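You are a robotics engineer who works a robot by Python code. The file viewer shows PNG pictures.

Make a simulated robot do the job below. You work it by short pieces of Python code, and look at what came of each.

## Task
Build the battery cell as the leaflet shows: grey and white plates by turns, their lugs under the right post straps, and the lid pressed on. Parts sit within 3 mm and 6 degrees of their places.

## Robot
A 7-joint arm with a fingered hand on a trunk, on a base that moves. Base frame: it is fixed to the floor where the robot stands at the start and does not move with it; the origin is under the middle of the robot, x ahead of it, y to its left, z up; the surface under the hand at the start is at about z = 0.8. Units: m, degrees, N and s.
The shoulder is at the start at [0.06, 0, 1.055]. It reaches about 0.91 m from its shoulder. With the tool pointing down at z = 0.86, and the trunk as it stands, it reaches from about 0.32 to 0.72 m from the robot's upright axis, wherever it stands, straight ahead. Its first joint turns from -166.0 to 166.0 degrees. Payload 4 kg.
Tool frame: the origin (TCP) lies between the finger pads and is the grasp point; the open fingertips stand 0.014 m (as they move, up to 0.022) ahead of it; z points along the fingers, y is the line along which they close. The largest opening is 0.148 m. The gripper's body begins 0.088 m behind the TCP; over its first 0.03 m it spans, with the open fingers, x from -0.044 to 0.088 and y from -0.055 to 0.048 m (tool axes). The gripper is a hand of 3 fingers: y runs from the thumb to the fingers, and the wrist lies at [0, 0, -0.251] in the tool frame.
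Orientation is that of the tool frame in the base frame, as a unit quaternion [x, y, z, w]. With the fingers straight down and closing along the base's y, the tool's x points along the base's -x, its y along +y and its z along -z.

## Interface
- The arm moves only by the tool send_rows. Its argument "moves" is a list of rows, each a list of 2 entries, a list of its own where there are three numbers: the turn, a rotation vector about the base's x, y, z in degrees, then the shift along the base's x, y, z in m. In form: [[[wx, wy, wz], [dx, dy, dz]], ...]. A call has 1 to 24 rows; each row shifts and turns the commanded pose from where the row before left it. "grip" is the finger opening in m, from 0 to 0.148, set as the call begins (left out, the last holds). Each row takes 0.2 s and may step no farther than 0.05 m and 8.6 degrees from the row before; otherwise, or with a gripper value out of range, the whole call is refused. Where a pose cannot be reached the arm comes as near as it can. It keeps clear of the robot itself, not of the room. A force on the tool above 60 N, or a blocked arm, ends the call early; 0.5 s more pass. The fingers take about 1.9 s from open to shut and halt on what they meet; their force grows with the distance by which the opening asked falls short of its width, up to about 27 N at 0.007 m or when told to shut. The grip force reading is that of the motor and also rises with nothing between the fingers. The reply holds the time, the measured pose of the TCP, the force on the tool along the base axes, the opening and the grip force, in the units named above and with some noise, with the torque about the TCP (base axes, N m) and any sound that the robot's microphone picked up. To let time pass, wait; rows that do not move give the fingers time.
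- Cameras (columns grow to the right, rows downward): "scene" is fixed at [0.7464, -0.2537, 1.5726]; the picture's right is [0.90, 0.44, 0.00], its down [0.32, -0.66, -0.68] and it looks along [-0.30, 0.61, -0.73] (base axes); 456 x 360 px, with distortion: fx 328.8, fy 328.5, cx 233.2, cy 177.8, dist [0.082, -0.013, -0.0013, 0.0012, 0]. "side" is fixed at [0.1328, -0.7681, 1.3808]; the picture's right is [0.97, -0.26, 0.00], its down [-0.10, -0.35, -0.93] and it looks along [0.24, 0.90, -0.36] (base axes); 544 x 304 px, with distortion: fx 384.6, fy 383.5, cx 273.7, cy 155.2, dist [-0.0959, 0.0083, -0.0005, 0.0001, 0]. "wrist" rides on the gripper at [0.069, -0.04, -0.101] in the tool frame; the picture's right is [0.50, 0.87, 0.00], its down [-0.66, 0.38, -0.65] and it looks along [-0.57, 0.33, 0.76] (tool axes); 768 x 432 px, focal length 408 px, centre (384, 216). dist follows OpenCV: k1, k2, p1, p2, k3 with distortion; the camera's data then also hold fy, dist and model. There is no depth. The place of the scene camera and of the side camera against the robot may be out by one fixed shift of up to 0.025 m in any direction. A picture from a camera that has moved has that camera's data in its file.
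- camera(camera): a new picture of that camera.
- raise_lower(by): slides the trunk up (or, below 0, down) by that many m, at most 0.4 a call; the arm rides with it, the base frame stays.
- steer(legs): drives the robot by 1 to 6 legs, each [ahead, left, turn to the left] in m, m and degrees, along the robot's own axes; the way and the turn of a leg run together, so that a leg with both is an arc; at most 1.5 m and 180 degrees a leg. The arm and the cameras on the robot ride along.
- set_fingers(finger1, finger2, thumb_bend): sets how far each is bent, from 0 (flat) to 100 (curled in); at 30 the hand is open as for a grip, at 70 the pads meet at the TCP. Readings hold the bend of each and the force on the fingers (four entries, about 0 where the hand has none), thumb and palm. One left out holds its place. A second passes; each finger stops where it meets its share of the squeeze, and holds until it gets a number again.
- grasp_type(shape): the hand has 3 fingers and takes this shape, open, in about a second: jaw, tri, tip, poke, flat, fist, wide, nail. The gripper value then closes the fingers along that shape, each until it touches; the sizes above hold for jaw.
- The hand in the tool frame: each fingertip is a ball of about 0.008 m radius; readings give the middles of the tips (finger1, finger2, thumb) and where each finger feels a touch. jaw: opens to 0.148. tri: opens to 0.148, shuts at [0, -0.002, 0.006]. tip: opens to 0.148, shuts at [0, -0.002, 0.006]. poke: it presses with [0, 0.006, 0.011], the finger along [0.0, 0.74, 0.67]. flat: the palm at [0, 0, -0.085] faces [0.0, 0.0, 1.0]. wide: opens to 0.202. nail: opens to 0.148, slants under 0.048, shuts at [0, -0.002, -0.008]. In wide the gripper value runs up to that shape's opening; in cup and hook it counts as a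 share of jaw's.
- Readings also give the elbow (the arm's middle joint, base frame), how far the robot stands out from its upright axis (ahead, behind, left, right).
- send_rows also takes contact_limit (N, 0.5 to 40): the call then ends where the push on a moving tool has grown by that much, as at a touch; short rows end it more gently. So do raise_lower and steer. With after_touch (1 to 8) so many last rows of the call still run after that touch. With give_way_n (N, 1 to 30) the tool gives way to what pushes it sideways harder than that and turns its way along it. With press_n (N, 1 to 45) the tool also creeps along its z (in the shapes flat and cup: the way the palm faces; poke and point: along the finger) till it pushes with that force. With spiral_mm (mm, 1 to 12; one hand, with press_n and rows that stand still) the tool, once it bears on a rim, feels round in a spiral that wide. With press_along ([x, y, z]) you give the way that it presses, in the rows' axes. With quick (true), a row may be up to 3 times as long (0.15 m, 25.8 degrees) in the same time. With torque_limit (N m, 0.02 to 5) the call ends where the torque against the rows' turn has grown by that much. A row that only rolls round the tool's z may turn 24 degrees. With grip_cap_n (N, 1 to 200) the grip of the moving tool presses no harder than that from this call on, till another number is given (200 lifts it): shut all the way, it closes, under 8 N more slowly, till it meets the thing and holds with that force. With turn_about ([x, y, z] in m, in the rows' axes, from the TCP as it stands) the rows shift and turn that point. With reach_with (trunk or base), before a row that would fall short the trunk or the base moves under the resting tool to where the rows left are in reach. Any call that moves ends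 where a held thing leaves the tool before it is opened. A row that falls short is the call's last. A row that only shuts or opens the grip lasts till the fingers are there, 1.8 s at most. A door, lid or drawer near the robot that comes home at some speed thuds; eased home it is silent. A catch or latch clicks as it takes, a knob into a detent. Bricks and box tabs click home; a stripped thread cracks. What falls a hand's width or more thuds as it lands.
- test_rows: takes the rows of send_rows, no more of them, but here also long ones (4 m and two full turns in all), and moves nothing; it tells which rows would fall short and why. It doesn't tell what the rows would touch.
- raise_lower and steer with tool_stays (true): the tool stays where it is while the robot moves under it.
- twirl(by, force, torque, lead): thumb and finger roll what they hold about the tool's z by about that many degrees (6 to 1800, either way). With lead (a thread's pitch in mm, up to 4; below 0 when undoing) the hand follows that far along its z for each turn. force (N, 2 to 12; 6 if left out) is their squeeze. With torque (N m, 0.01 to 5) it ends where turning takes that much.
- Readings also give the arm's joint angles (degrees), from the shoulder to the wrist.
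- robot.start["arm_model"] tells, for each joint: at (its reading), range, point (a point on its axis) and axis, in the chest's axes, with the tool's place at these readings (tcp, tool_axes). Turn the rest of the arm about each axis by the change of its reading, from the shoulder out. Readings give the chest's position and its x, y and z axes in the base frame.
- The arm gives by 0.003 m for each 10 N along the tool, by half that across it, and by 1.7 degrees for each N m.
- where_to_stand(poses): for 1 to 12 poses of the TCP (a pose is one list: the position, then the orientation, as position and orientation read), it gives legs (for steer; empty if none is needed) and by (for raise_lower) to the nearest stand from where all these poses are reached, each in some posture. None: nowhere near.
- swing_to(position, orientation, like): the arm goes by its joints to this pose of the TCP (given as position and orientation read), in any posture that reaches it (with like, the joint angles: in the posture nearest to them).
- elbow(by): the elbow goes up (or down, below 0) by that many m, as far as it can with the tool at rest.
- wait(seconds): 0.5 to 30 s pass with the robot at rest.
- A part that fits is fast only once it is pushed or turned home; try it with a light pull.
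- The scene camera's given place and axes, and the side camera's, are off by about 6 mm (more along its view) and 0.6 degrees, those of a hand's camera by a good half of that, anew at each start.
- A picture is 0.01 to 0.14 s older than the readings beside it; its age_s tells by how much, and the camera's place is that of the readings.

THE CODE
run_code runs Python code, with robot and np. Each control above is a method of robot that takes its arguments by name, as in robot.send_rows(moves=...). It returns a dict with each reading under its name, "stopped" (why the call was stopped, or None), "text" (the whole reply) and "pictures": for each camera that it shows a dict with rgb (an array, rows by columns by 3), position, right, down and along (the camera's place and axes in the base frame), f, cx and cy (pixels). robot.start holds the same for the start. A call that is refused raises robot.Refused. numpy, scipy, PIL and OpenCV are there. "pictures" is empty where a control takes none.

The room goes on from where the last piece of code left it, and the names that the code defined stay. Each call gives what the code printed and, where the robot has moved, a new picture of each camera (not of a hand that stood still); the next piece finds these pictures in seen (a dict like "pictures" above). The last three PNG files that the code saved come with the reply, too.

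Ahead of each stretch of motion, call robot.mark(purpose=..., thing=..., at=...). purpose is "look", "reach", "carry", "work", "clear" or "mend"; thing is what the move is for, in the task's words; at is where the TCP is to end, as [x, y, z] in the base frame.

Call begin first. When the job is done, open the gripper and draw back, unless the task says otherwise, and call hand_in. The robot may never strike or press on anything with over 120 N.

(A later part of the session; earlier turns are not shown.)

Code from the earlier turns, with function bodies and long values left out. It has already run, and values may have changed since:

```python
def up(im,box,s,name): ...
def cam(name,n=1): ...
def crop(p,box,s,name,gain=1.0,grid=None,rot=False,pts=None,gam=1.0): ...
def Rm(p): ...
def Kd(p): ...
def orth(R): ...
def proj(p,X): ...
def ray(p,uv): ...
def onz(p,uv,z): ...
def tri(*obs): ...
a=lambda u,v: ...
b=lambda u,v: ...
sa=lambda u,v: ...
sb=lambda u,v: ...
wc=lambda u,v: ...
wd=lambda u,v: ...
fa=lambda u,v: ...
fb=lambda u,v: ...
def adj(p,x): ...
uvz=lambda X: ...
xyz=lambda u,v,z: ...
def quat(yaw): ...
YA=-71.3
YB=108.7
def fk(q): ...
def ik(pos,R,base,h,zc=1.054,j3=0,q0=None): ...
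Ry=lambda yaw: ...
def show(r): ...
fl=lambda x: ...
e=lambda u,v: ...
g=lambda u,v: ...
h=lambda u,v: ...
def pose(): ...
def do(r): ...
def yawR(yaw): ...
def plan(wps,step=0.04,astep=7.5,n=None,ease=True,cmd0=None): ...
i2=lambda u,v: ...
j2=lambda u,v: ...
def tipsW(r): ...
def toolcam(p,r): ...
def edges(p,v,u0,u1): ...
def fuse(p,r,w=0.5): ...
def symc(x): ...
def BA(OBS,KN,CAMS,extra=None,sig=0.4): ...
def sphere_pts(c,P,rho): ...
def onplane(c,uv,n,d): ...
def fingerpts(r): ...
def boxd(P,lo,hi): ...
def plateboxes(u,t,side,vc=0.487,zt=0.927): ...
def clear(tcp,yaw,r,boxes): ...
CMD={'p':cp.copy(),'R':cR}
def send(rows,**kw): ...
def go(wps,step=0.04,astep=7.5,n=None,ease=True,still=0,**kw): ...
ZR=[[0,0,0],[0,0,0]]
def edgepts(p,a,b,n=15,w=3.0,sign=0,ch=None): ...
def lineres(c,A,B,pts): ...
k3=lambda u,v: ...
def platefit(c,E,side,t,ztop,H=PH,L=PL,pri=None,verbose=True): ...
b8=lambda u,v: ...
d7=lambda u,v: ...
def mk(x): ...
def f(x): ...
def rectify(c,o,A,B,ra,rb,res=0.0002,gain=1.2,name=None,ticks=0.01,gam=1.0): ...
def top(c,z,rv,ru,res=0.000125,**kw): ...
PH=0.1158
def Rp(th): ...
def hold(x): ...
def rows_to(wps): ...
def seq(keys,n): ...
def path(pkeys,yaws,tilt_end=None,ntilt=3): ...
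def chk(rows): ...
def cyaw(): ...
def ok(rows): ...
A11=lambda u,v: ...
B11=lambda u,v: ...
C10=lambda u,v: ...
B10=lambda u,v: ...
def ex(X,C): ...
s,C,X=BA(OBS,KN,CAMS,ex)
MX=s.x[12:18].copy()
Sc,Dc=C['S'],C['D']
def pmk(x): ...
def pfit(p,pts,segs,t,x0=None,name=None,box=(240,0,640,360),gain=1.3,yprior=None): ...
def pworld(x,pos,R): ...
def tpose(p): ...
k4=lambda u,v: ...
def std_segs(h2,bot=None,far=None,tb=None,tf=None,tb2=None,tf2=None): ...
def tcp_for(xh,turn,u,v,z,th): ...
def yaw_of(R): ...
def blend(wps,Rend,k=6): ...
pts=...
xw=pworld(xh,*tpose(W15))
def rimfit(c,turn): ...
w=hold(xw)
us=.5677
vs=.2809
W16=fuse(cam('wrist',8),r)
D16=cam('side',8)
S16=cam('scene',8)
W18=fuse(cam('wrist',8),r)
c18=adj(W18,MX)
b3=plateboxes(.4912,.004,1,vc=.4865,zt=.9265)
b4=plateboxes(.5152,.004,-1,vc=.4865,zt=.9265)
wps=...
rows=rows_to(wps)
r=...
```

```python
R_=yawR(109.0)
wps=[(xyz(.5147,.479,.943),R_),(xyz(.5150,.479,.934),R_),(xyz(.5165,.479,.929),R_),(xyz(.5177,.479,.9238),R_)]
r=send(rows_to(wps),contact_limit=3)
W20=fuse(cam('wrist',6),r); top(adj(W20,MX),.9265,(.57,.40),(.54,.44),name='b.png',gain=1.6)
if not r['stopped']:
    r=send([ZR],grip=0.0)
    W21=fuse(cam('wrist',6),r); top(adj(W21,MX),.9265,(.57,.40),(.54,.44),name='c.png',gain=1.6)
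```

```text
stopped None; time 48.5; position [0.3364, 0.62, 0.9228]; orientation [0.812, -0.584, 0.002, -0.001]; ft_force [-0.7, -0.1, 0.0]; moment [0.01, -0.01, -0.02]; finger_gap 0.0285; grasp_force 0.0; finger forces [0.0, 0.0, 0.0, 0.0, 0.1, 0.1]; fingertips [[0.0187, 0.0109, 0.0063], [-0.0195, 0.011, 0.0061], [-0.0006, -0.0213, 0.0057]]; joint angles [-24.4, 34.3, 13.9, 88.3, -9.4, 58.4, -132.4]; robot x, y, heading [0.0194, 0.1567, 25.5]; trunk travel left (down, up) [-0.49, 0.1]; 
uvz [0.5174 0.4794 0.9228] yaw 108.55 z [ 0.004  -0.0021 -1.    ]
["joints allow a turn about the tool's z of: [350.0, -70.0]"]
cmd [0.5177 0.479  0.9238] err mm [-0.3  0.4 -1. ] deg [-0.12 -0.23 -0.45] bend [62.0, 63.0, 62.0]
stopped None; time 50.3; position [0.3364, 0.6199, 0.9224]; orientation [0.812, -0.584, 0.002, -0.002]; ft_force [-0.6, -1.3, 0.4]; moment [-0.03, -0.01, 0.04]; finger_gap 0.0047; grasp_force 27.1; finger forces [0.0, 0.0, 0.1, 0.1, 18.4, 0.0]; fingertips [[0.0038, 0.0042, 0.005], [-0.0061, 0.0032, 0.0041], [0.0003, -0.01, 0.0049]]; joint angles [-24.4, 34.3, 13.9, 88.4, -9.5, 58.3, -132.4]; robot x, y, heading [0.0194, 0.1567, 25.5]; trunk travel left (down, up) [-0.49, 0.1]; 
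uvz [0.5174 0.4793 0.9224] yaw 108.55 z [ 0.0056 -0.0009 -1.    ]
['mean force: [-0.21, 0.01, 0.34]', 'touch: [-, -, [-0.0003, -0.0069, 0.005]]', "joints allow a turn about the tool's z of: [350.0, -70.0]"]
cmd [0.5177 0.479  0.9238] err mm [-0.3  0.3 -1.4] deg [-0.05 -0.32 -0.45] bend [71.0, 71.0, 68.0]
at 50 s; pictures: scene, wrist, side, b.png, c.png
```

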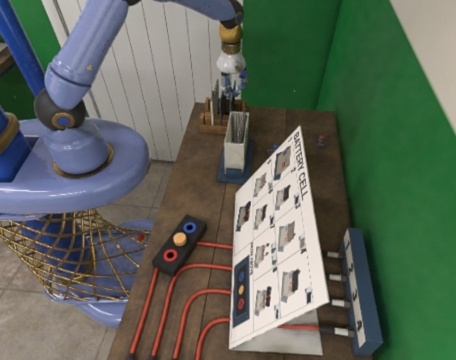

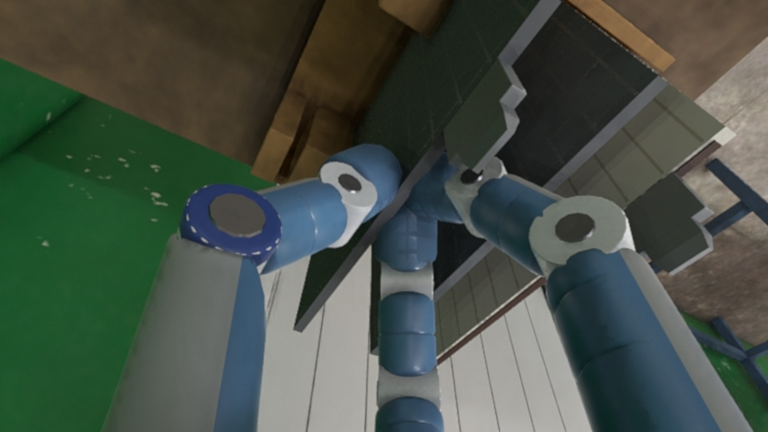

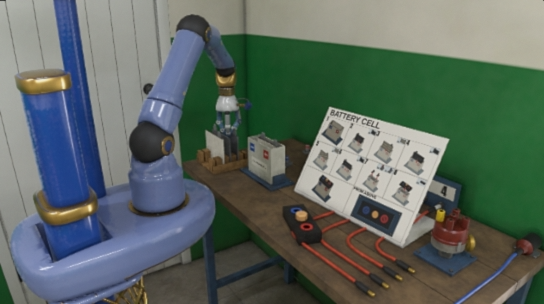

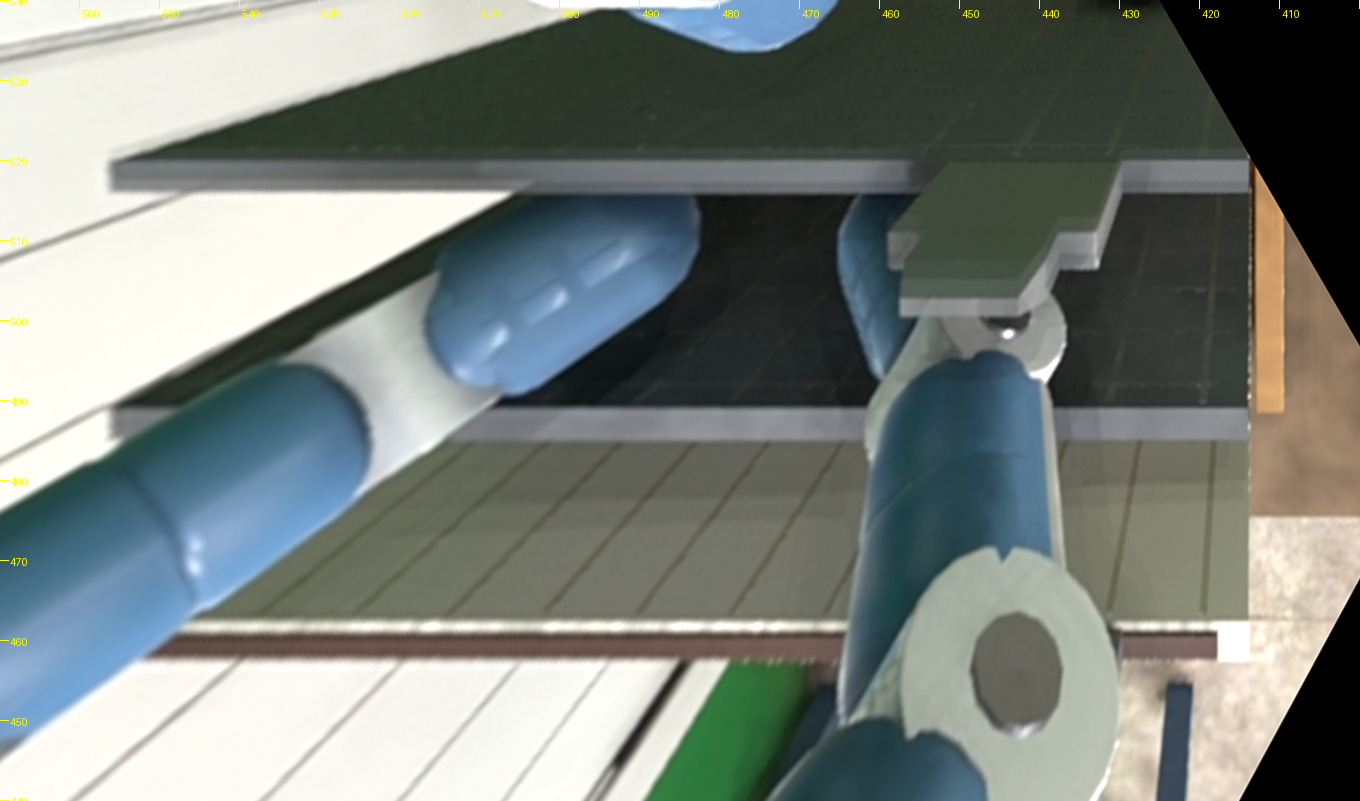

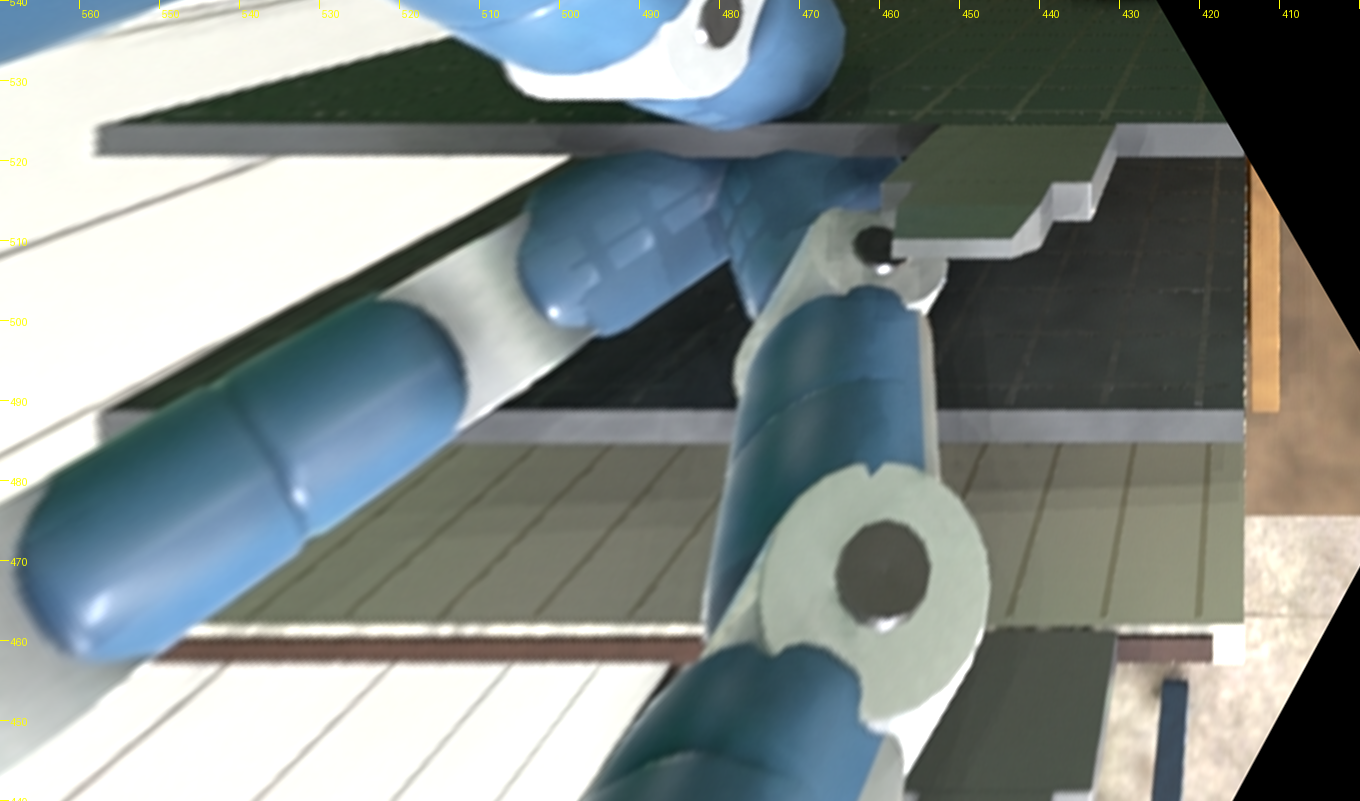

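```python
robot.mark(purpose='carry',thing='grey plate',at=fl(xyz(.5615,.289,.957)))
dz=[0.003,0.010,0.018,0.028,0.036,0.034,0.023,0.009]
r=send([[[0,0,0],[0,0,d]] for d in dz])
W22=fuse(cam('wrist',8),r)
crop(W22,(240,0,640,360),3,'a.png',gain=1.6,grid=20,gam=.8)
```

```text
stopped None; time 52.4; position [0.3372, 0.6209, 1.0856]; orientation [0.812, -0.584, 0.002, -0.002]; ft_force [-0.9, 1.0, -3.3]; moment [-0.02, -0.02, 0.0]; finger_gap 0.005; grasp_force 27.0; finger forces [0.0, 0.1, 0.0, 0.0, 23.6, 0.0]; fingertips [[0.0038, 0.0042, 0.005], [-0.0061, 0.0032, 0.0041], [-0.0007, -0.0105, 0.0053]]; joint angles [-23.6, 27.8, 16.5, 69.6, -7.9, 83.5, -134.1]; robot x, y, heading [0.0194, 0.1567, 25.5]; trunk travel left (down, up) [-0.49, 0.1]; 
uvz [0.5185 0.48   1.0856] yaw 108.55 z [ 0.0056 -0.0009 -1.    ]
['touch: [-, -, [-0.0008, -0.0053, 0.0052]]', "joints allow a turn about the tool's z of: [330.0, -40.0]"]
cmd [0.5177 0.479  1.0848] err mm [0.8 1.  0.8] deg [-0.05 -0.32 -0.45] bend [71.0, 71.0, 68.0]
at 52 s; pictures: scene, wrist, side, a.png
```

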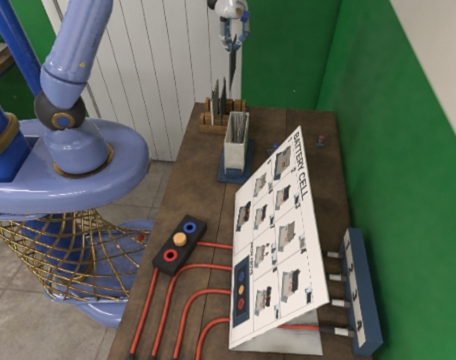

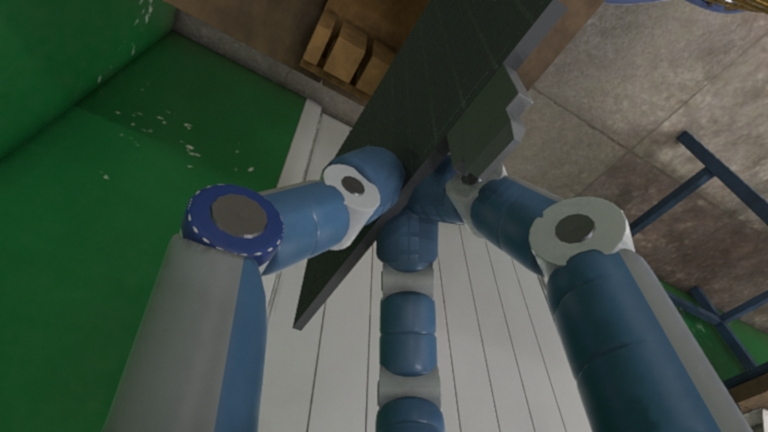

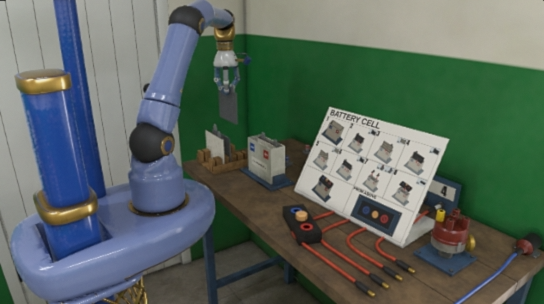

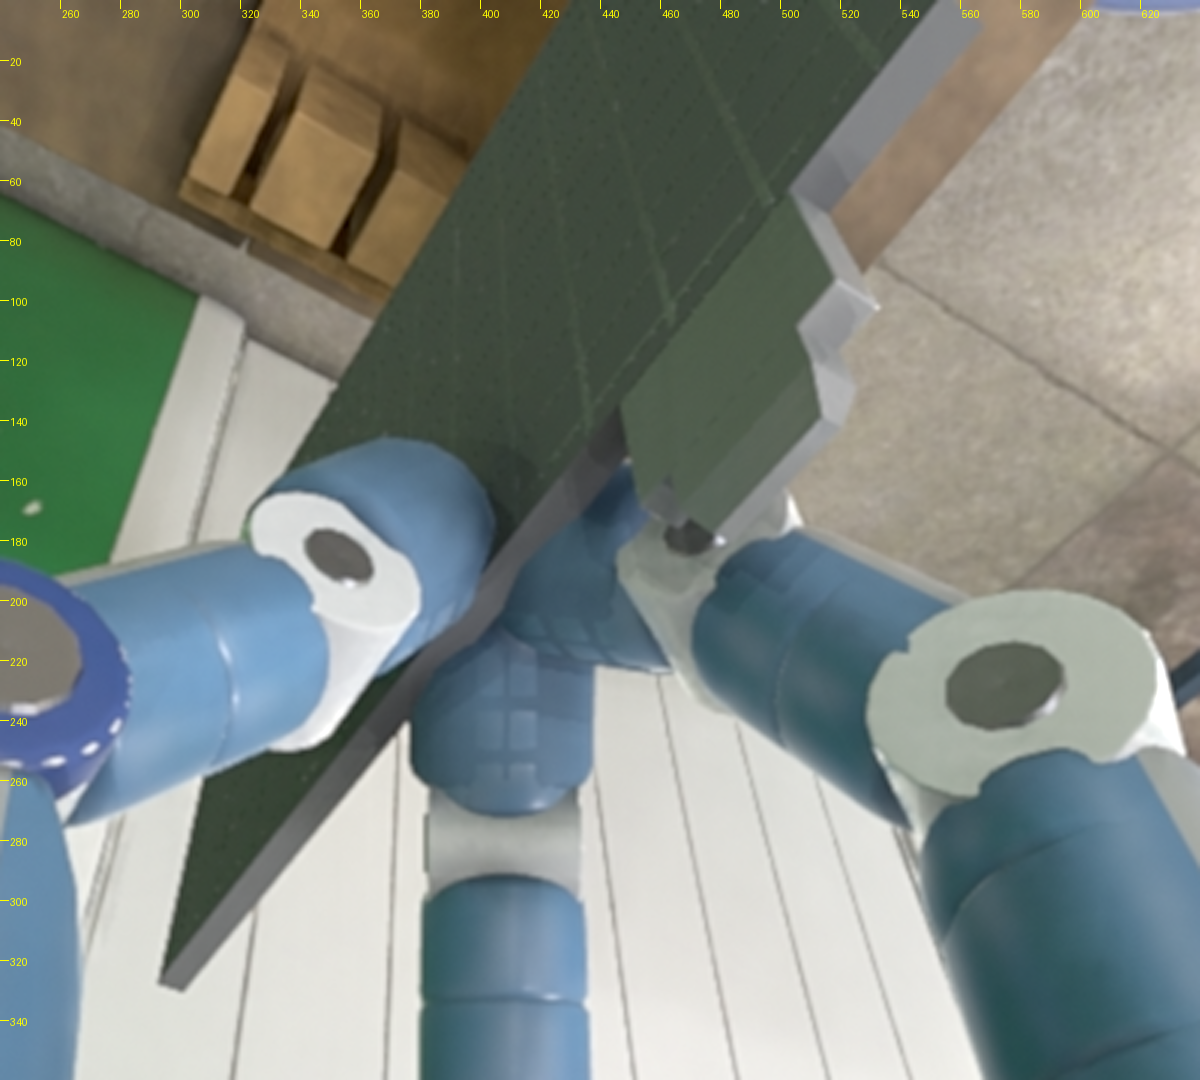

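```python
h2=.00205
pts=[((h2,.072,0),k4(159,983)),((-h2,.072,0),k4(184,993)),((-h2,-.072,0),k4(984,26)),((h2,-.0557,0),k4(789,189)),((h2,-.0557,.0163),k4(838,280)),((-h2,-.0557,.0163),k4(880,307)),((h2,-.0341,.0163),k4(641,505))]
segs=std_segs(h2,bot=(k4(563,8),k4(292,458)),far=(k4(202,785),k4(163,965)),tb=(k4(930,8),k4(800,176)),tf=(k4(975,37),k4(840,204)),tf2=(k4(392,735),k4(195,980)))
xh=pfit(W22,pts,segs,2*h2)
xw=pworld(xh,*tpose(W22))
pe,Re=tcp_for(xh,'A',.5582,.2822,.969,2.6); print(uvz(pe),yaw_of(Re))
y0=cyaw(); inc=np.r_[3,6,np.full(20,8.3),6,3]; inc*=(yaw_of(Re)-y0)/inc.sum(); yaws=y0+np.cumsum(inc)
ue=uvz(pe)
wps=blend(path([(3,(.519,.472,1.094)),(12,(.535,.375,1.097)),(21,(ue[0]-.002,ue[1]+.004,1.094)),(24,ue)],yaws),Re,8)
rows=rows_to(wps)
if ok(rows):
    r=send(rows)
    W23=fuse(cam('wrist',8),r); c23=adj(W23,MX); D23=cam('side',8)
    crop(W23,(240,0,640,360),3,'a.png',gain=1.4,grid=20,pts=[uv for A,uv in pts])
    top(c23,.9386,(.32,.19),(.57,.52),name='b.png')
    rimfit(c23,'A')
```

```text
in hand [-0.0075 -0.0032 -0.0027 -0.553   0.7824 -0.748 ] +- [0.0001 0.0001 0.0003 0.152  0.0566 0.0636] rms 0.57
 pts [[-0.2, -0.7], [0.6, -1.0], [0.6, -0.4], [-0.5, 0.2], [-1.0, -0.3], [-0.2, 0.5], [0.1, -0.5]]
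 edges [[0.1, -0.5], [0.1, 0.1], [-0.0, -0.1], [-0.1, 0.0], [0.3, 0.2]]
top [0.5219 0.487  1.0879] rot [-0.68  0.46 -0.83] bottom corners [0.5199 0.4137 0.973 ] [0.522  0.5576 0.9713]
[0.5613 0.2845 1.0822] -70.52081008041917
0.0134 8.1 24 every row is in reach
stopped None; time 57.6; position [0.4389, 0.4483, 1.0823]; orientation [0.579, 0.815, 0.005, -0.018]; ft_force [0.6, -1.0, -2.4]; moment [0.02, 0.0, -0.03]; finger_gap 0.0049; grasp_force 26.9; finger forces [0.1, 0.1, 0.0, 0.1, 23.3, 0.0]; fingertips [[0.0038, 0.0042, 0.005], [-0.0061, 0.0032, 0.0041], [-0.0007, -0.0105, 0.0053]]; joint angles [-23.7, 16.9, -17.6, 86.3, 7.3, 77.9, 11.2]; robot x, y, heading [0.0194, 0.1567, 25.5]; trunk travel left (down, up) [-0.49, 0.1]; 
uvz [0.5595 0.2839 1.0823] yaw -70.77 z [-0.013   0.035  -0.9993]
['touch: [-, -, [0.0002, -0.0059, 0.0051]]', "joints allow a turn about the tool's z of: [170.0, -190.0]"]
cmd [0.5613 0.2845 1.0822] err mm [-1.8 -0.6  0.1] deg [-0.04 -0.02 -0.25] bend [71.0, 71.0, 68.0]
long centre u 0.5583 yaw -0.43 sd 0.00038 11
longin centre u 0.5586 yaw 0.25 sd 7e-05 12
end [0.2804 0.2804 0.2804 0.2805]
at 58 s; pictures: scene, wrist, side, a.png, b.png
```

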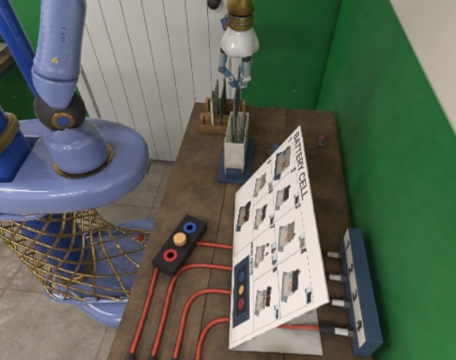

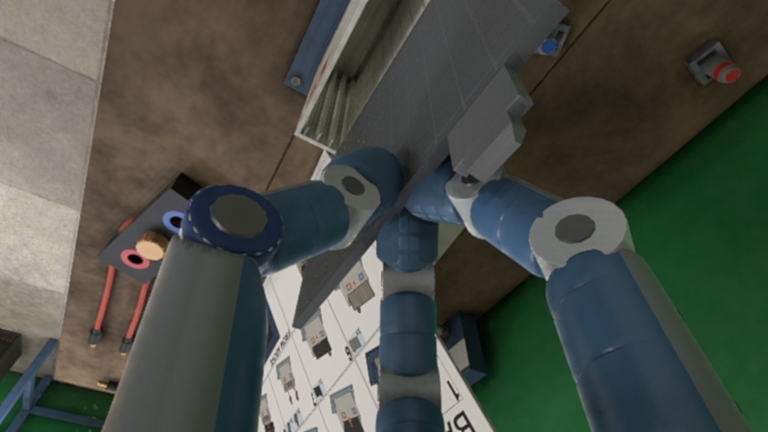

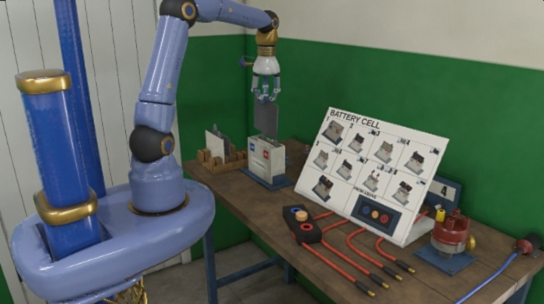

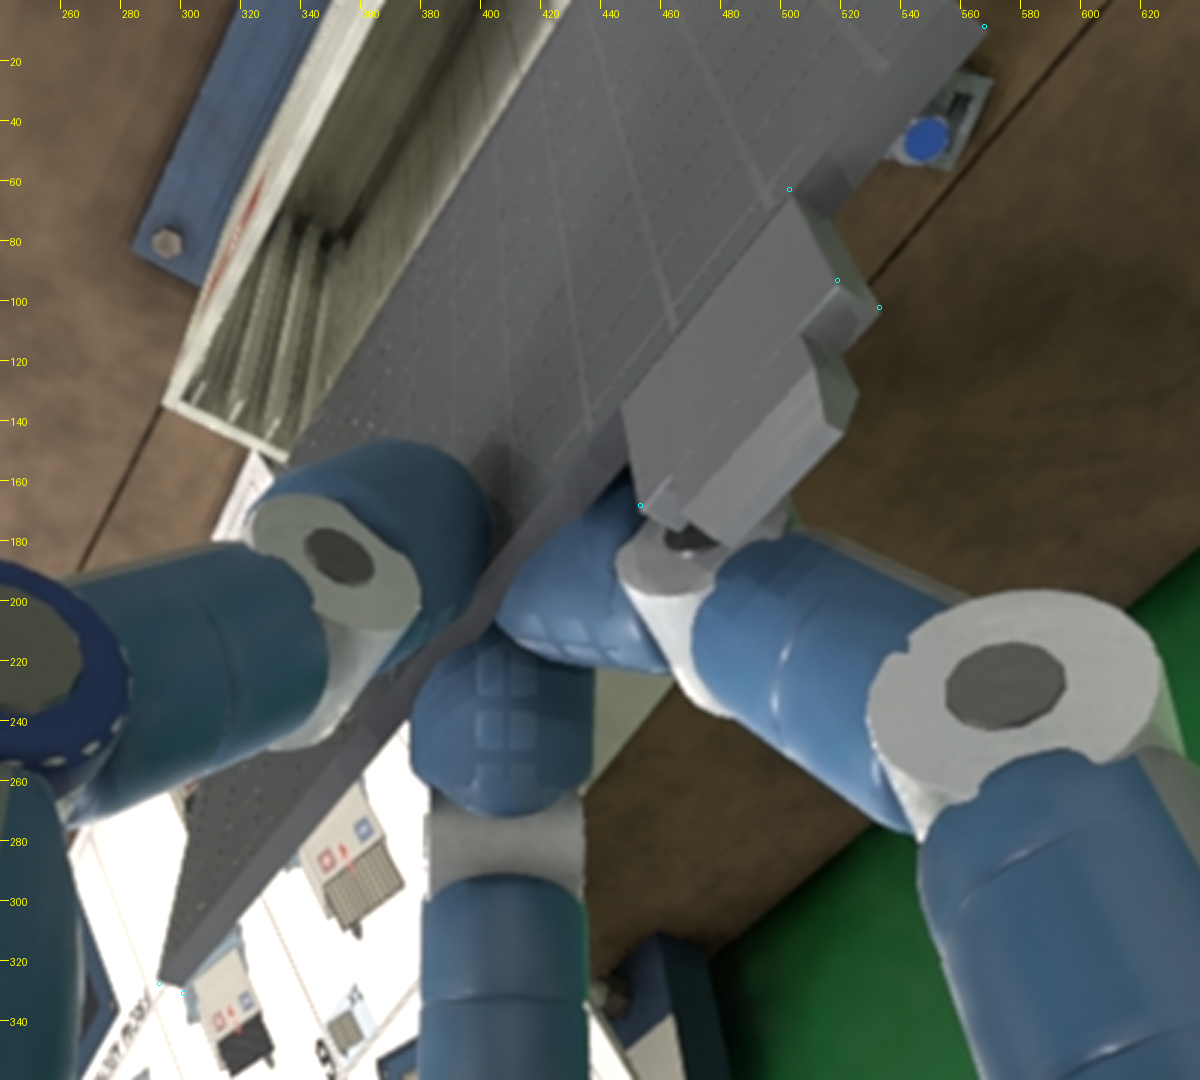

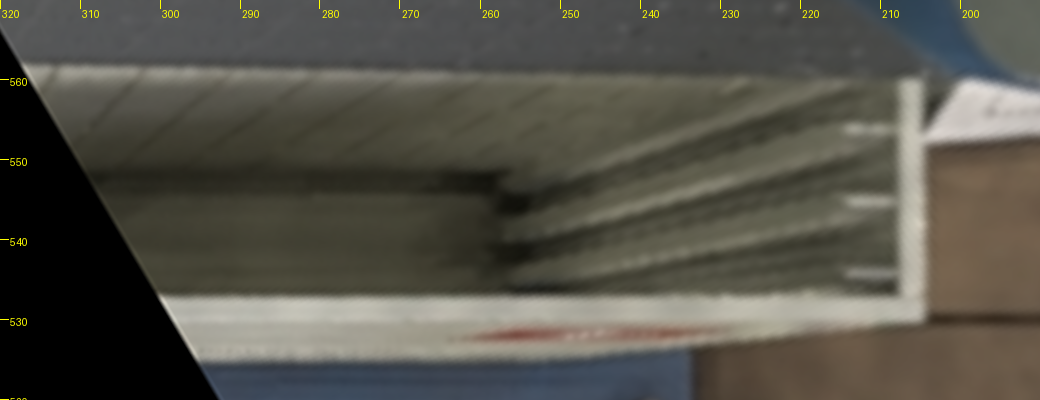

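```python
pts=[((h2,.072,0),k4(159,979)),((-h2,.072,0),k4(184,989)),((-h2,-.072,0),k4(986,28)),((h2,-.0557,0),k4(791,194)),((h2,-.0557,.0163),k4(841,286)),((-h2,-.0557,.0163),k4(883,313)),((h2,-.0341,.0163),k4(643,511))]
segs=std_segs(h2,bot=(k4(565,8),k4(300,445)),far=(k4(187,840),k4(162,965)),tf=(k4(978,37),k4(860,185)),tf2=(k4(392,735),k4(200,968)))
xh=pfit(W23,pts,segs,2*h2,name='a.png')
xw=pworld(xh,*tpose(W23))
def sidecheck(D,xw,h2,name='c.png'):
    P=mk(xw); crop(D,(240,85,300,160),14,name,gain=1.3,grid=10,pts=np.vstack([proj(Dc,[P(a_,b_,z_) for a_ in (-h2,h2) for b_ in(-.072,.072) for z_ in (0,-PH)]),proj(Dc,[X[n] for n in ('cFL','cBL','cFR','cBR')])]))
sidecheck(D23,xw,h2)
```

```text
in hand [-0.0075 -0.0033 -0.0027 -0.9317  0.6577 -0.999 ] +- [0.0001 0.0002 0.0003 0.1836 0.0623 0.0829] rms 0.89
 pts [[-0.8, -0.5], [-0.0, -0.8], [1.6, 0.4], [-0.1, -0.4], [-1.0, -0.4], [-0.2, 0.5], [-0.2, -1.2]]
 edges [[0.1, -0.3], [0.0, 0.1], [0.0, 0.1], [0.5, 0.1]]
top [0.5577 0.2764 1.085 ] rot [ 2.91  0.1  -0.43] bottom corners [0.557  0.2104 0.9657] [0.5581 0.3542 0.973 ]
at 58 s; pictures: a.png, c.png
```

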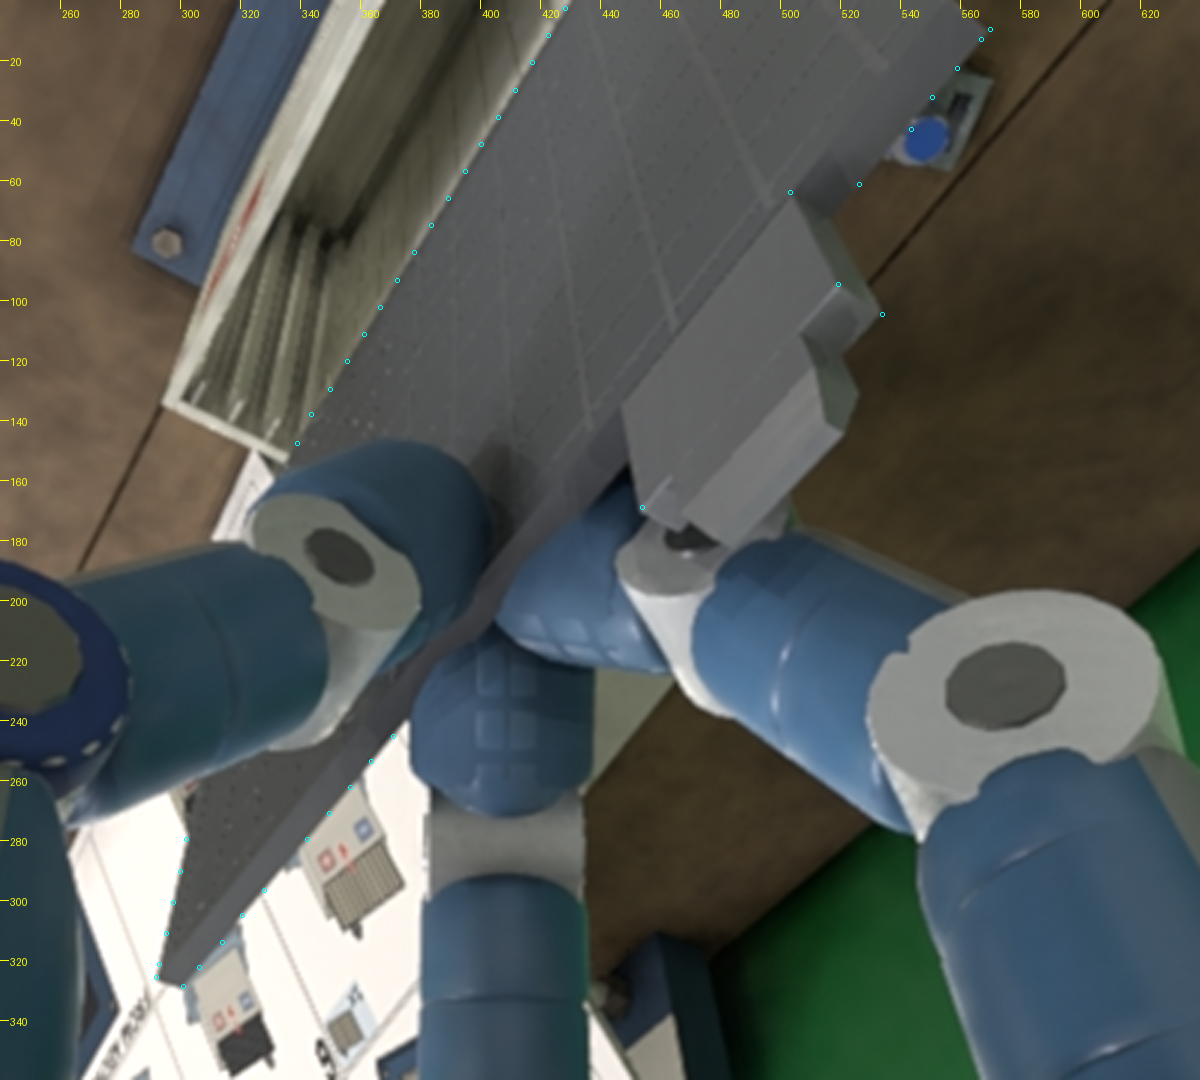

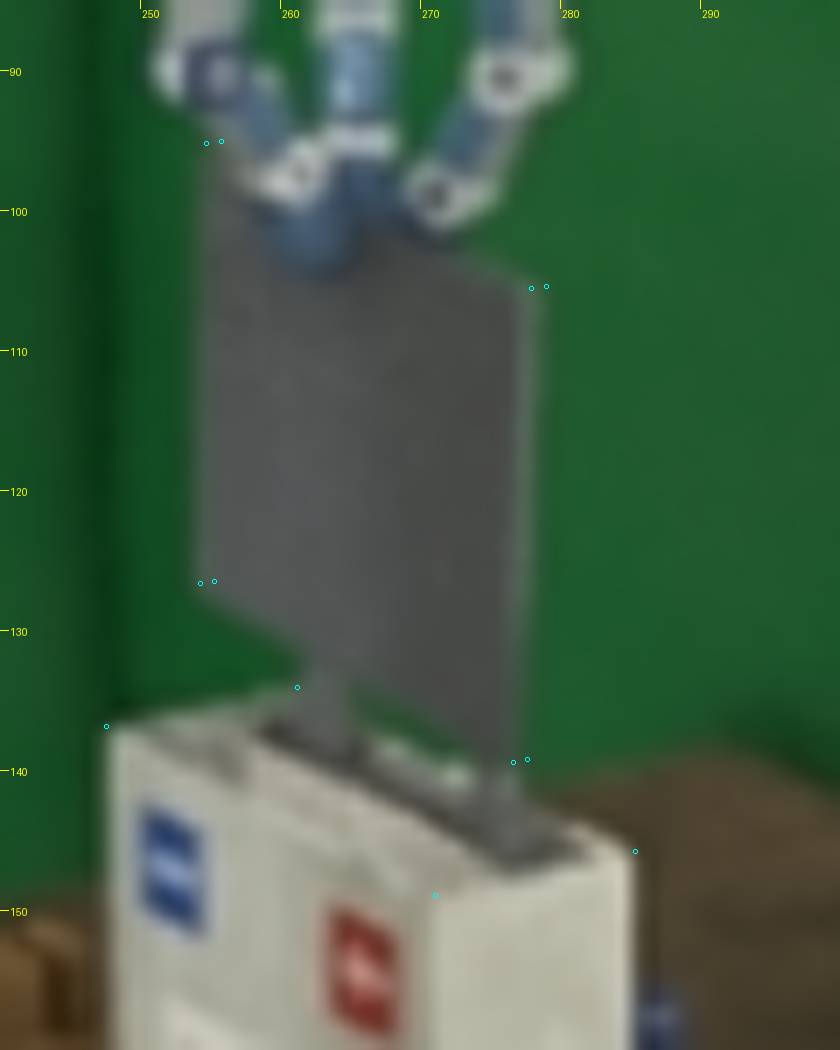

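```python
def enter(w,us,vs,sg,tz=0.0,th=3.3):
    a=sg*th
    return [w(us,vs+sg*.0019,.959,a*.95,0,tz),w(us,vs+sg*.0019,.949,a,0,tz),w(us,vs+sg*.0019,.944,a,0,tz),w(us,vs+sg*.0017,.9408,a,0,tz),w(us,vs-sg*.0005,.9393,a,0,tz),w(us,vs-sg*.0005,.9355,a*.88,0,tz),w(us,vs-sg*.0003,.9305,a*.6,0,tz),w(us,vs,.925,a*.33,0,tz)]
w=hold(xw); us=.5585; vs=.2805; tz=.1
r=send(rows_to(enter(w,us,vs,1,tz)),contact_limit=3)
W24=fuse(cam('wrist',8),r); c24=adj(W24,MX); S24=cam('scene',8)
crop(W24,(240,0,640,360),3,'a.png',gain=1.4,grid=20,pts=[uv for A,uv in pts])
crop(S24,(205,50,285,160),10,'b.png',gain=1.3,grid=10)
top(c24,.9386,(.32,.19),(.57,.52),name='c.png')
```

```text
stopped None; time 60.1; position [0.4394, 0.4531, 1.0378]; orientation [0.574, 0.819, -0.003, -0.006]; ft_force [0.4, 0.2, -2.5]; moment [0.05, 0.0, -0.04]; finger_gap 0.0049; grasp_force 27.0; finger forces [0.1, 0.0, 0.0, 0.0, 23.3, 0.1]; fingertips [[0.0038, 0.0042, 0.005], [-0.0061, 0.0032, 0.0041], [-0.0007, -0.0105, 0.0053]]; joint angles [-24.5, 18.7, -17.1, 91.6, 6.3, 71.0, 11.7]; robot x, y, heading [0.0194, 0.1567, 25.5]; trunk travel left (down, up) [-0.49, 0.1]; 
uvz [0.5615 0.2883 1.0378] yaw -70.05 z [-0.0119  0.0061 -0.9999]
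['touch: [-, -, [-0.0001, -0.0041, 0.0047]]', "joints allow a turn about the tool's z of: [200.0, -190.0]"]
cmd [0.562  0.2864 1.0378] err mm [-0.6  1.9  0. ] deg [ 0.14  0.   -0.03] bend [71.0, 71.0, 68.0]
at 60 s; pictures: scene, wrist, side, a.png, b.png, c.png
```

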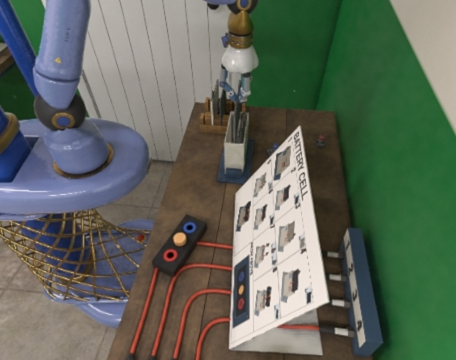

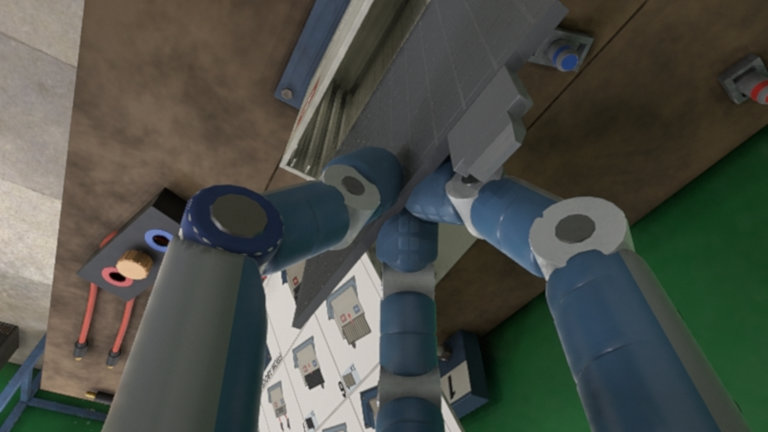

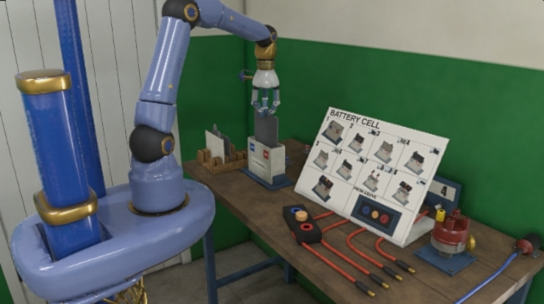

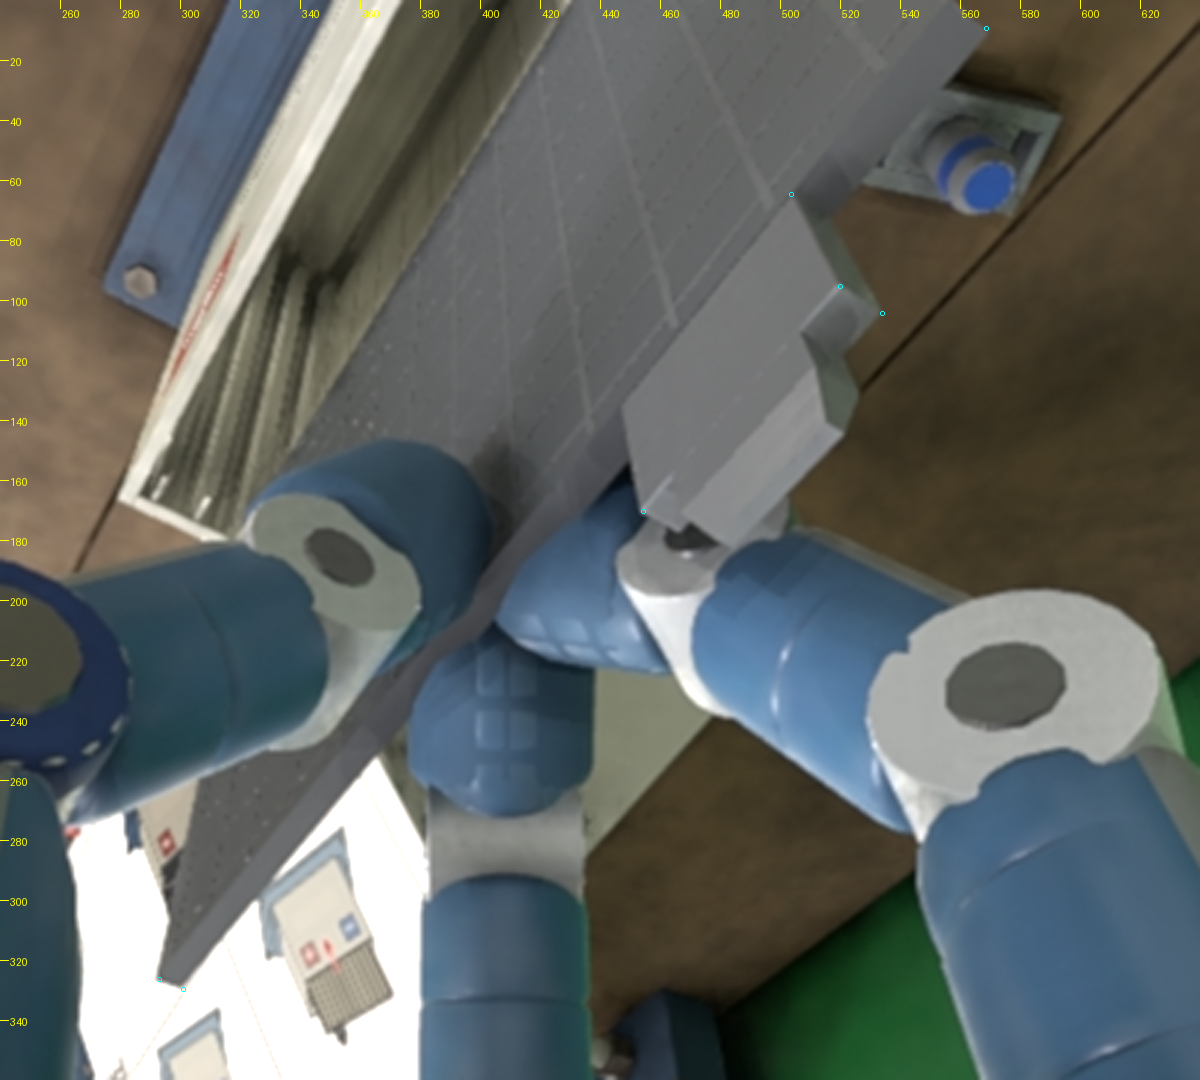

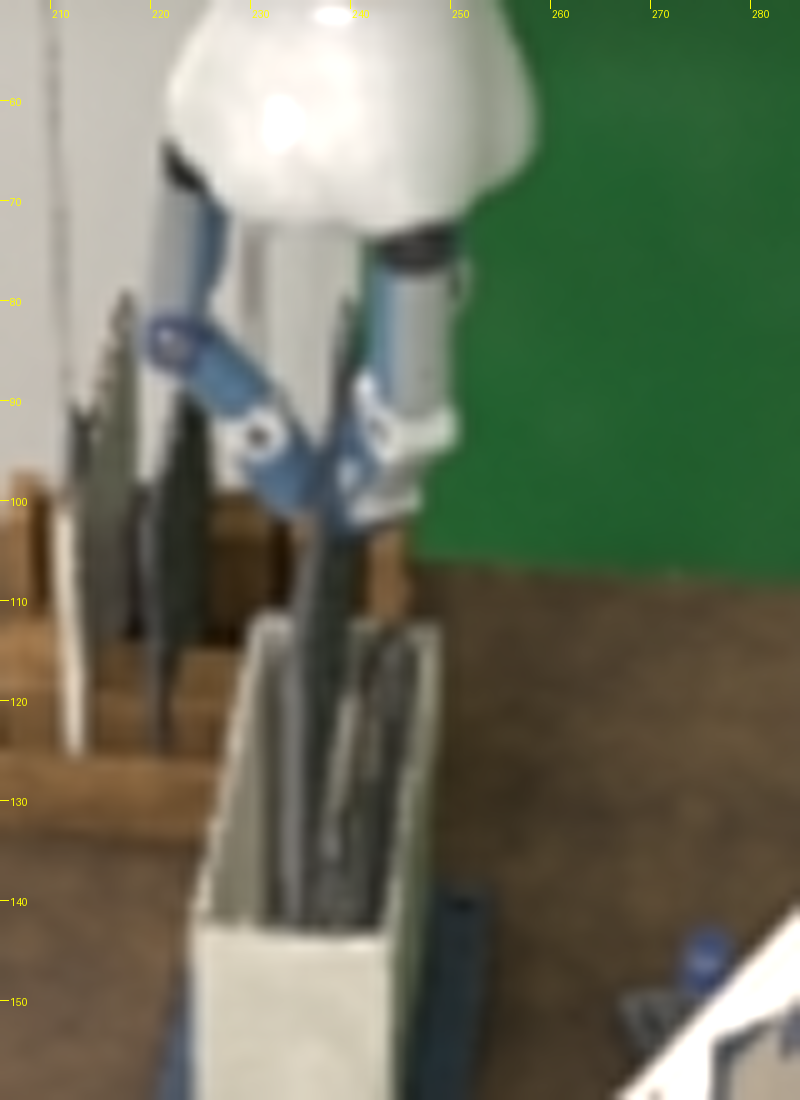

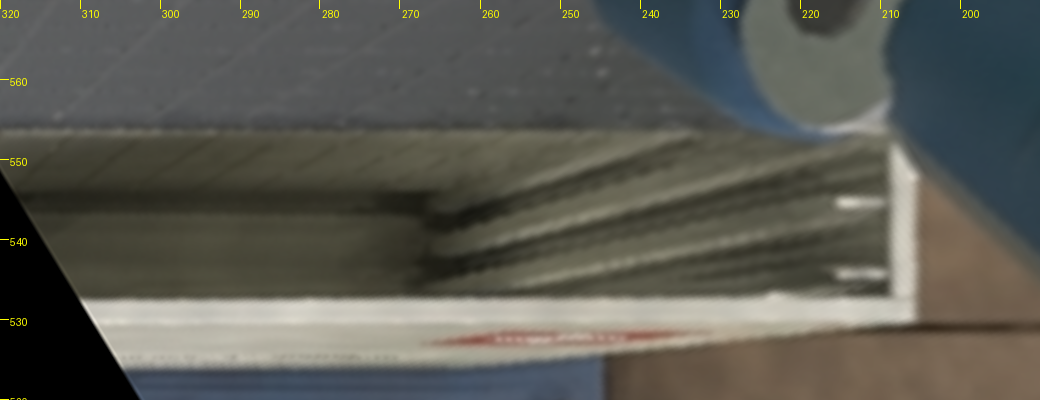

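```python
bc=plateboxes(.576,.004,1,vc=.2813,zt=.9325)+plateboxes(.567,.005,-1,vc=.2813,zt=.9325)
for zz in (.955,.957,.959,.961): print(zz,clear((.562,.2885,zz),YA,.0215,bc),clear((.562,.2885,zz),YA,.008,bc))
zr=min([zz for zz in (.955,.957,.959,.961,.963,.965) if clear((.562,.2885,zz),YA,.0215,bc).min()>0.3]); print(zr)
zb=zr-.1131
wps=[w(us,vs,.918,.3,0,tz),w(us,vs,.905,0,0,tz),w(us,vs,.885,0,0,tz),w(us,vs,.867,0,0,tz),w(us,vs,zb+.008,0,0,tz),w(us,vs,zb,0,0,tz)]
print(uvz(wps[-1][0]))
r=send(rows_to(wps),contact_limit=4)
if not r['stopped']:
    robot.mark(purpose='clear',thing='grey plate',at=fl(CMD['p']))
    r=send([ZR],grip=0.028)
W25=fuse(cam('wrist',8),r); c25=adj(W25,MX)
crop(W25,(140,0,740,432),2,'a.png',gain=1.4,grid=20,gam=.8)
top(c25,.932,(.37,.19),(.60,.515),name='b.png',gain=1.3)
```

```text
0.955 [-2.2  9.2 21.4] [ 6.9  9.2 12.3]
0.957 [-1.4 11.2 22.7] [ 7.9 11.2 14.1]
0.959 [-0.7 13.2 24. ] [ 9.  13.2 15.9]
0.961 [ 0.1 14.2 25.4] [10.1 15.2 17.7]
0.963
[0.562  0.2885 0.9625]
stopped None; time 63.5; position [0.4391, 0.4532, 0.9625]; orientation [0.574, 0.819, -0.01, 0.004]; ft_force [0.8, 0.3, -3.2]; moment [0.01, -0.01, -0.03]; finger_gap 0.0049; grasp_force 27.0; finger forces [0.0, 0.0, 0.0, 0.0, 23.3, 0.0]; fingertips [[0.0038, 0.0042, 0.005], [-0.0061, 0.0032, 0.0041], [-0.0007, -0.0105, 0.0053]]; joint angles [-24.7, 23.4, -16.1, 98.7, 6.4, 59.7, 12.0]; robot x, y, heading [0.0194, 0.1567, 25.5]; trunk travel left (down, up) [-0.49, 0.1]; 
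uvz [0.5612 0.2885 0.9625] yaw -70.06 z [-0.0114 -0.0183 -0.9998]
['touch: [-, -, [-0.0004, -0.0049, 0.0048]]', "joints allow a turn about the tool's z of: [200.0, -200.0]"]
cmd [0.562  0.2885 0.9625] err mm [-0.8 -0.  -0. ] deg [-0.17 -0.03 -0.02] bend [71.0, 71.0, 68.0]
stopped None; time 64.8; position [0.4391, 0.4533, 0.9622]; orientation [0.574, 0.819, -0.009, 0.004]; ft_force [0.0, 0.4, -0.2]; moment [0.02, -0.02, -0.03]; finger_gap 0.0281; grasp_force 0.0; finger forces [0.1, 0.1, 0.0, 0.1, 0.1, 0.0]; fingertips [[0.0192, 0.0106, 0.0048], [-0.018, 0.0107, 0.006], [0.0004, -0.0218, 0.0062]]; joint angles [-24.6, 23.5, -16.1, 98.7, 6.4, 59.6, 12.1]; robot x, y, heading [0.0194, 0.1567, 25.5]; trunk travel left (down, up) [-0.49, 0.1]; 
uvz [0.5613 0.2886 0.9622] yaw -70.05 z [-0.0098 -0.0171 -0.9998]
['mean force: [0.1, -0.06, -1.02]', "joints allow a turn about the tool's z of: [200.0, -200.0]"]
cmd [0.562  0.2885 0.9625] err mm [-0.8  0.1 -0.3] deg [-0.1  -0.12 -0.02] bend [63.0, 63.0, 62.0]
at 65 s; pictures: scene, wrist, side, a.png, b.png
```

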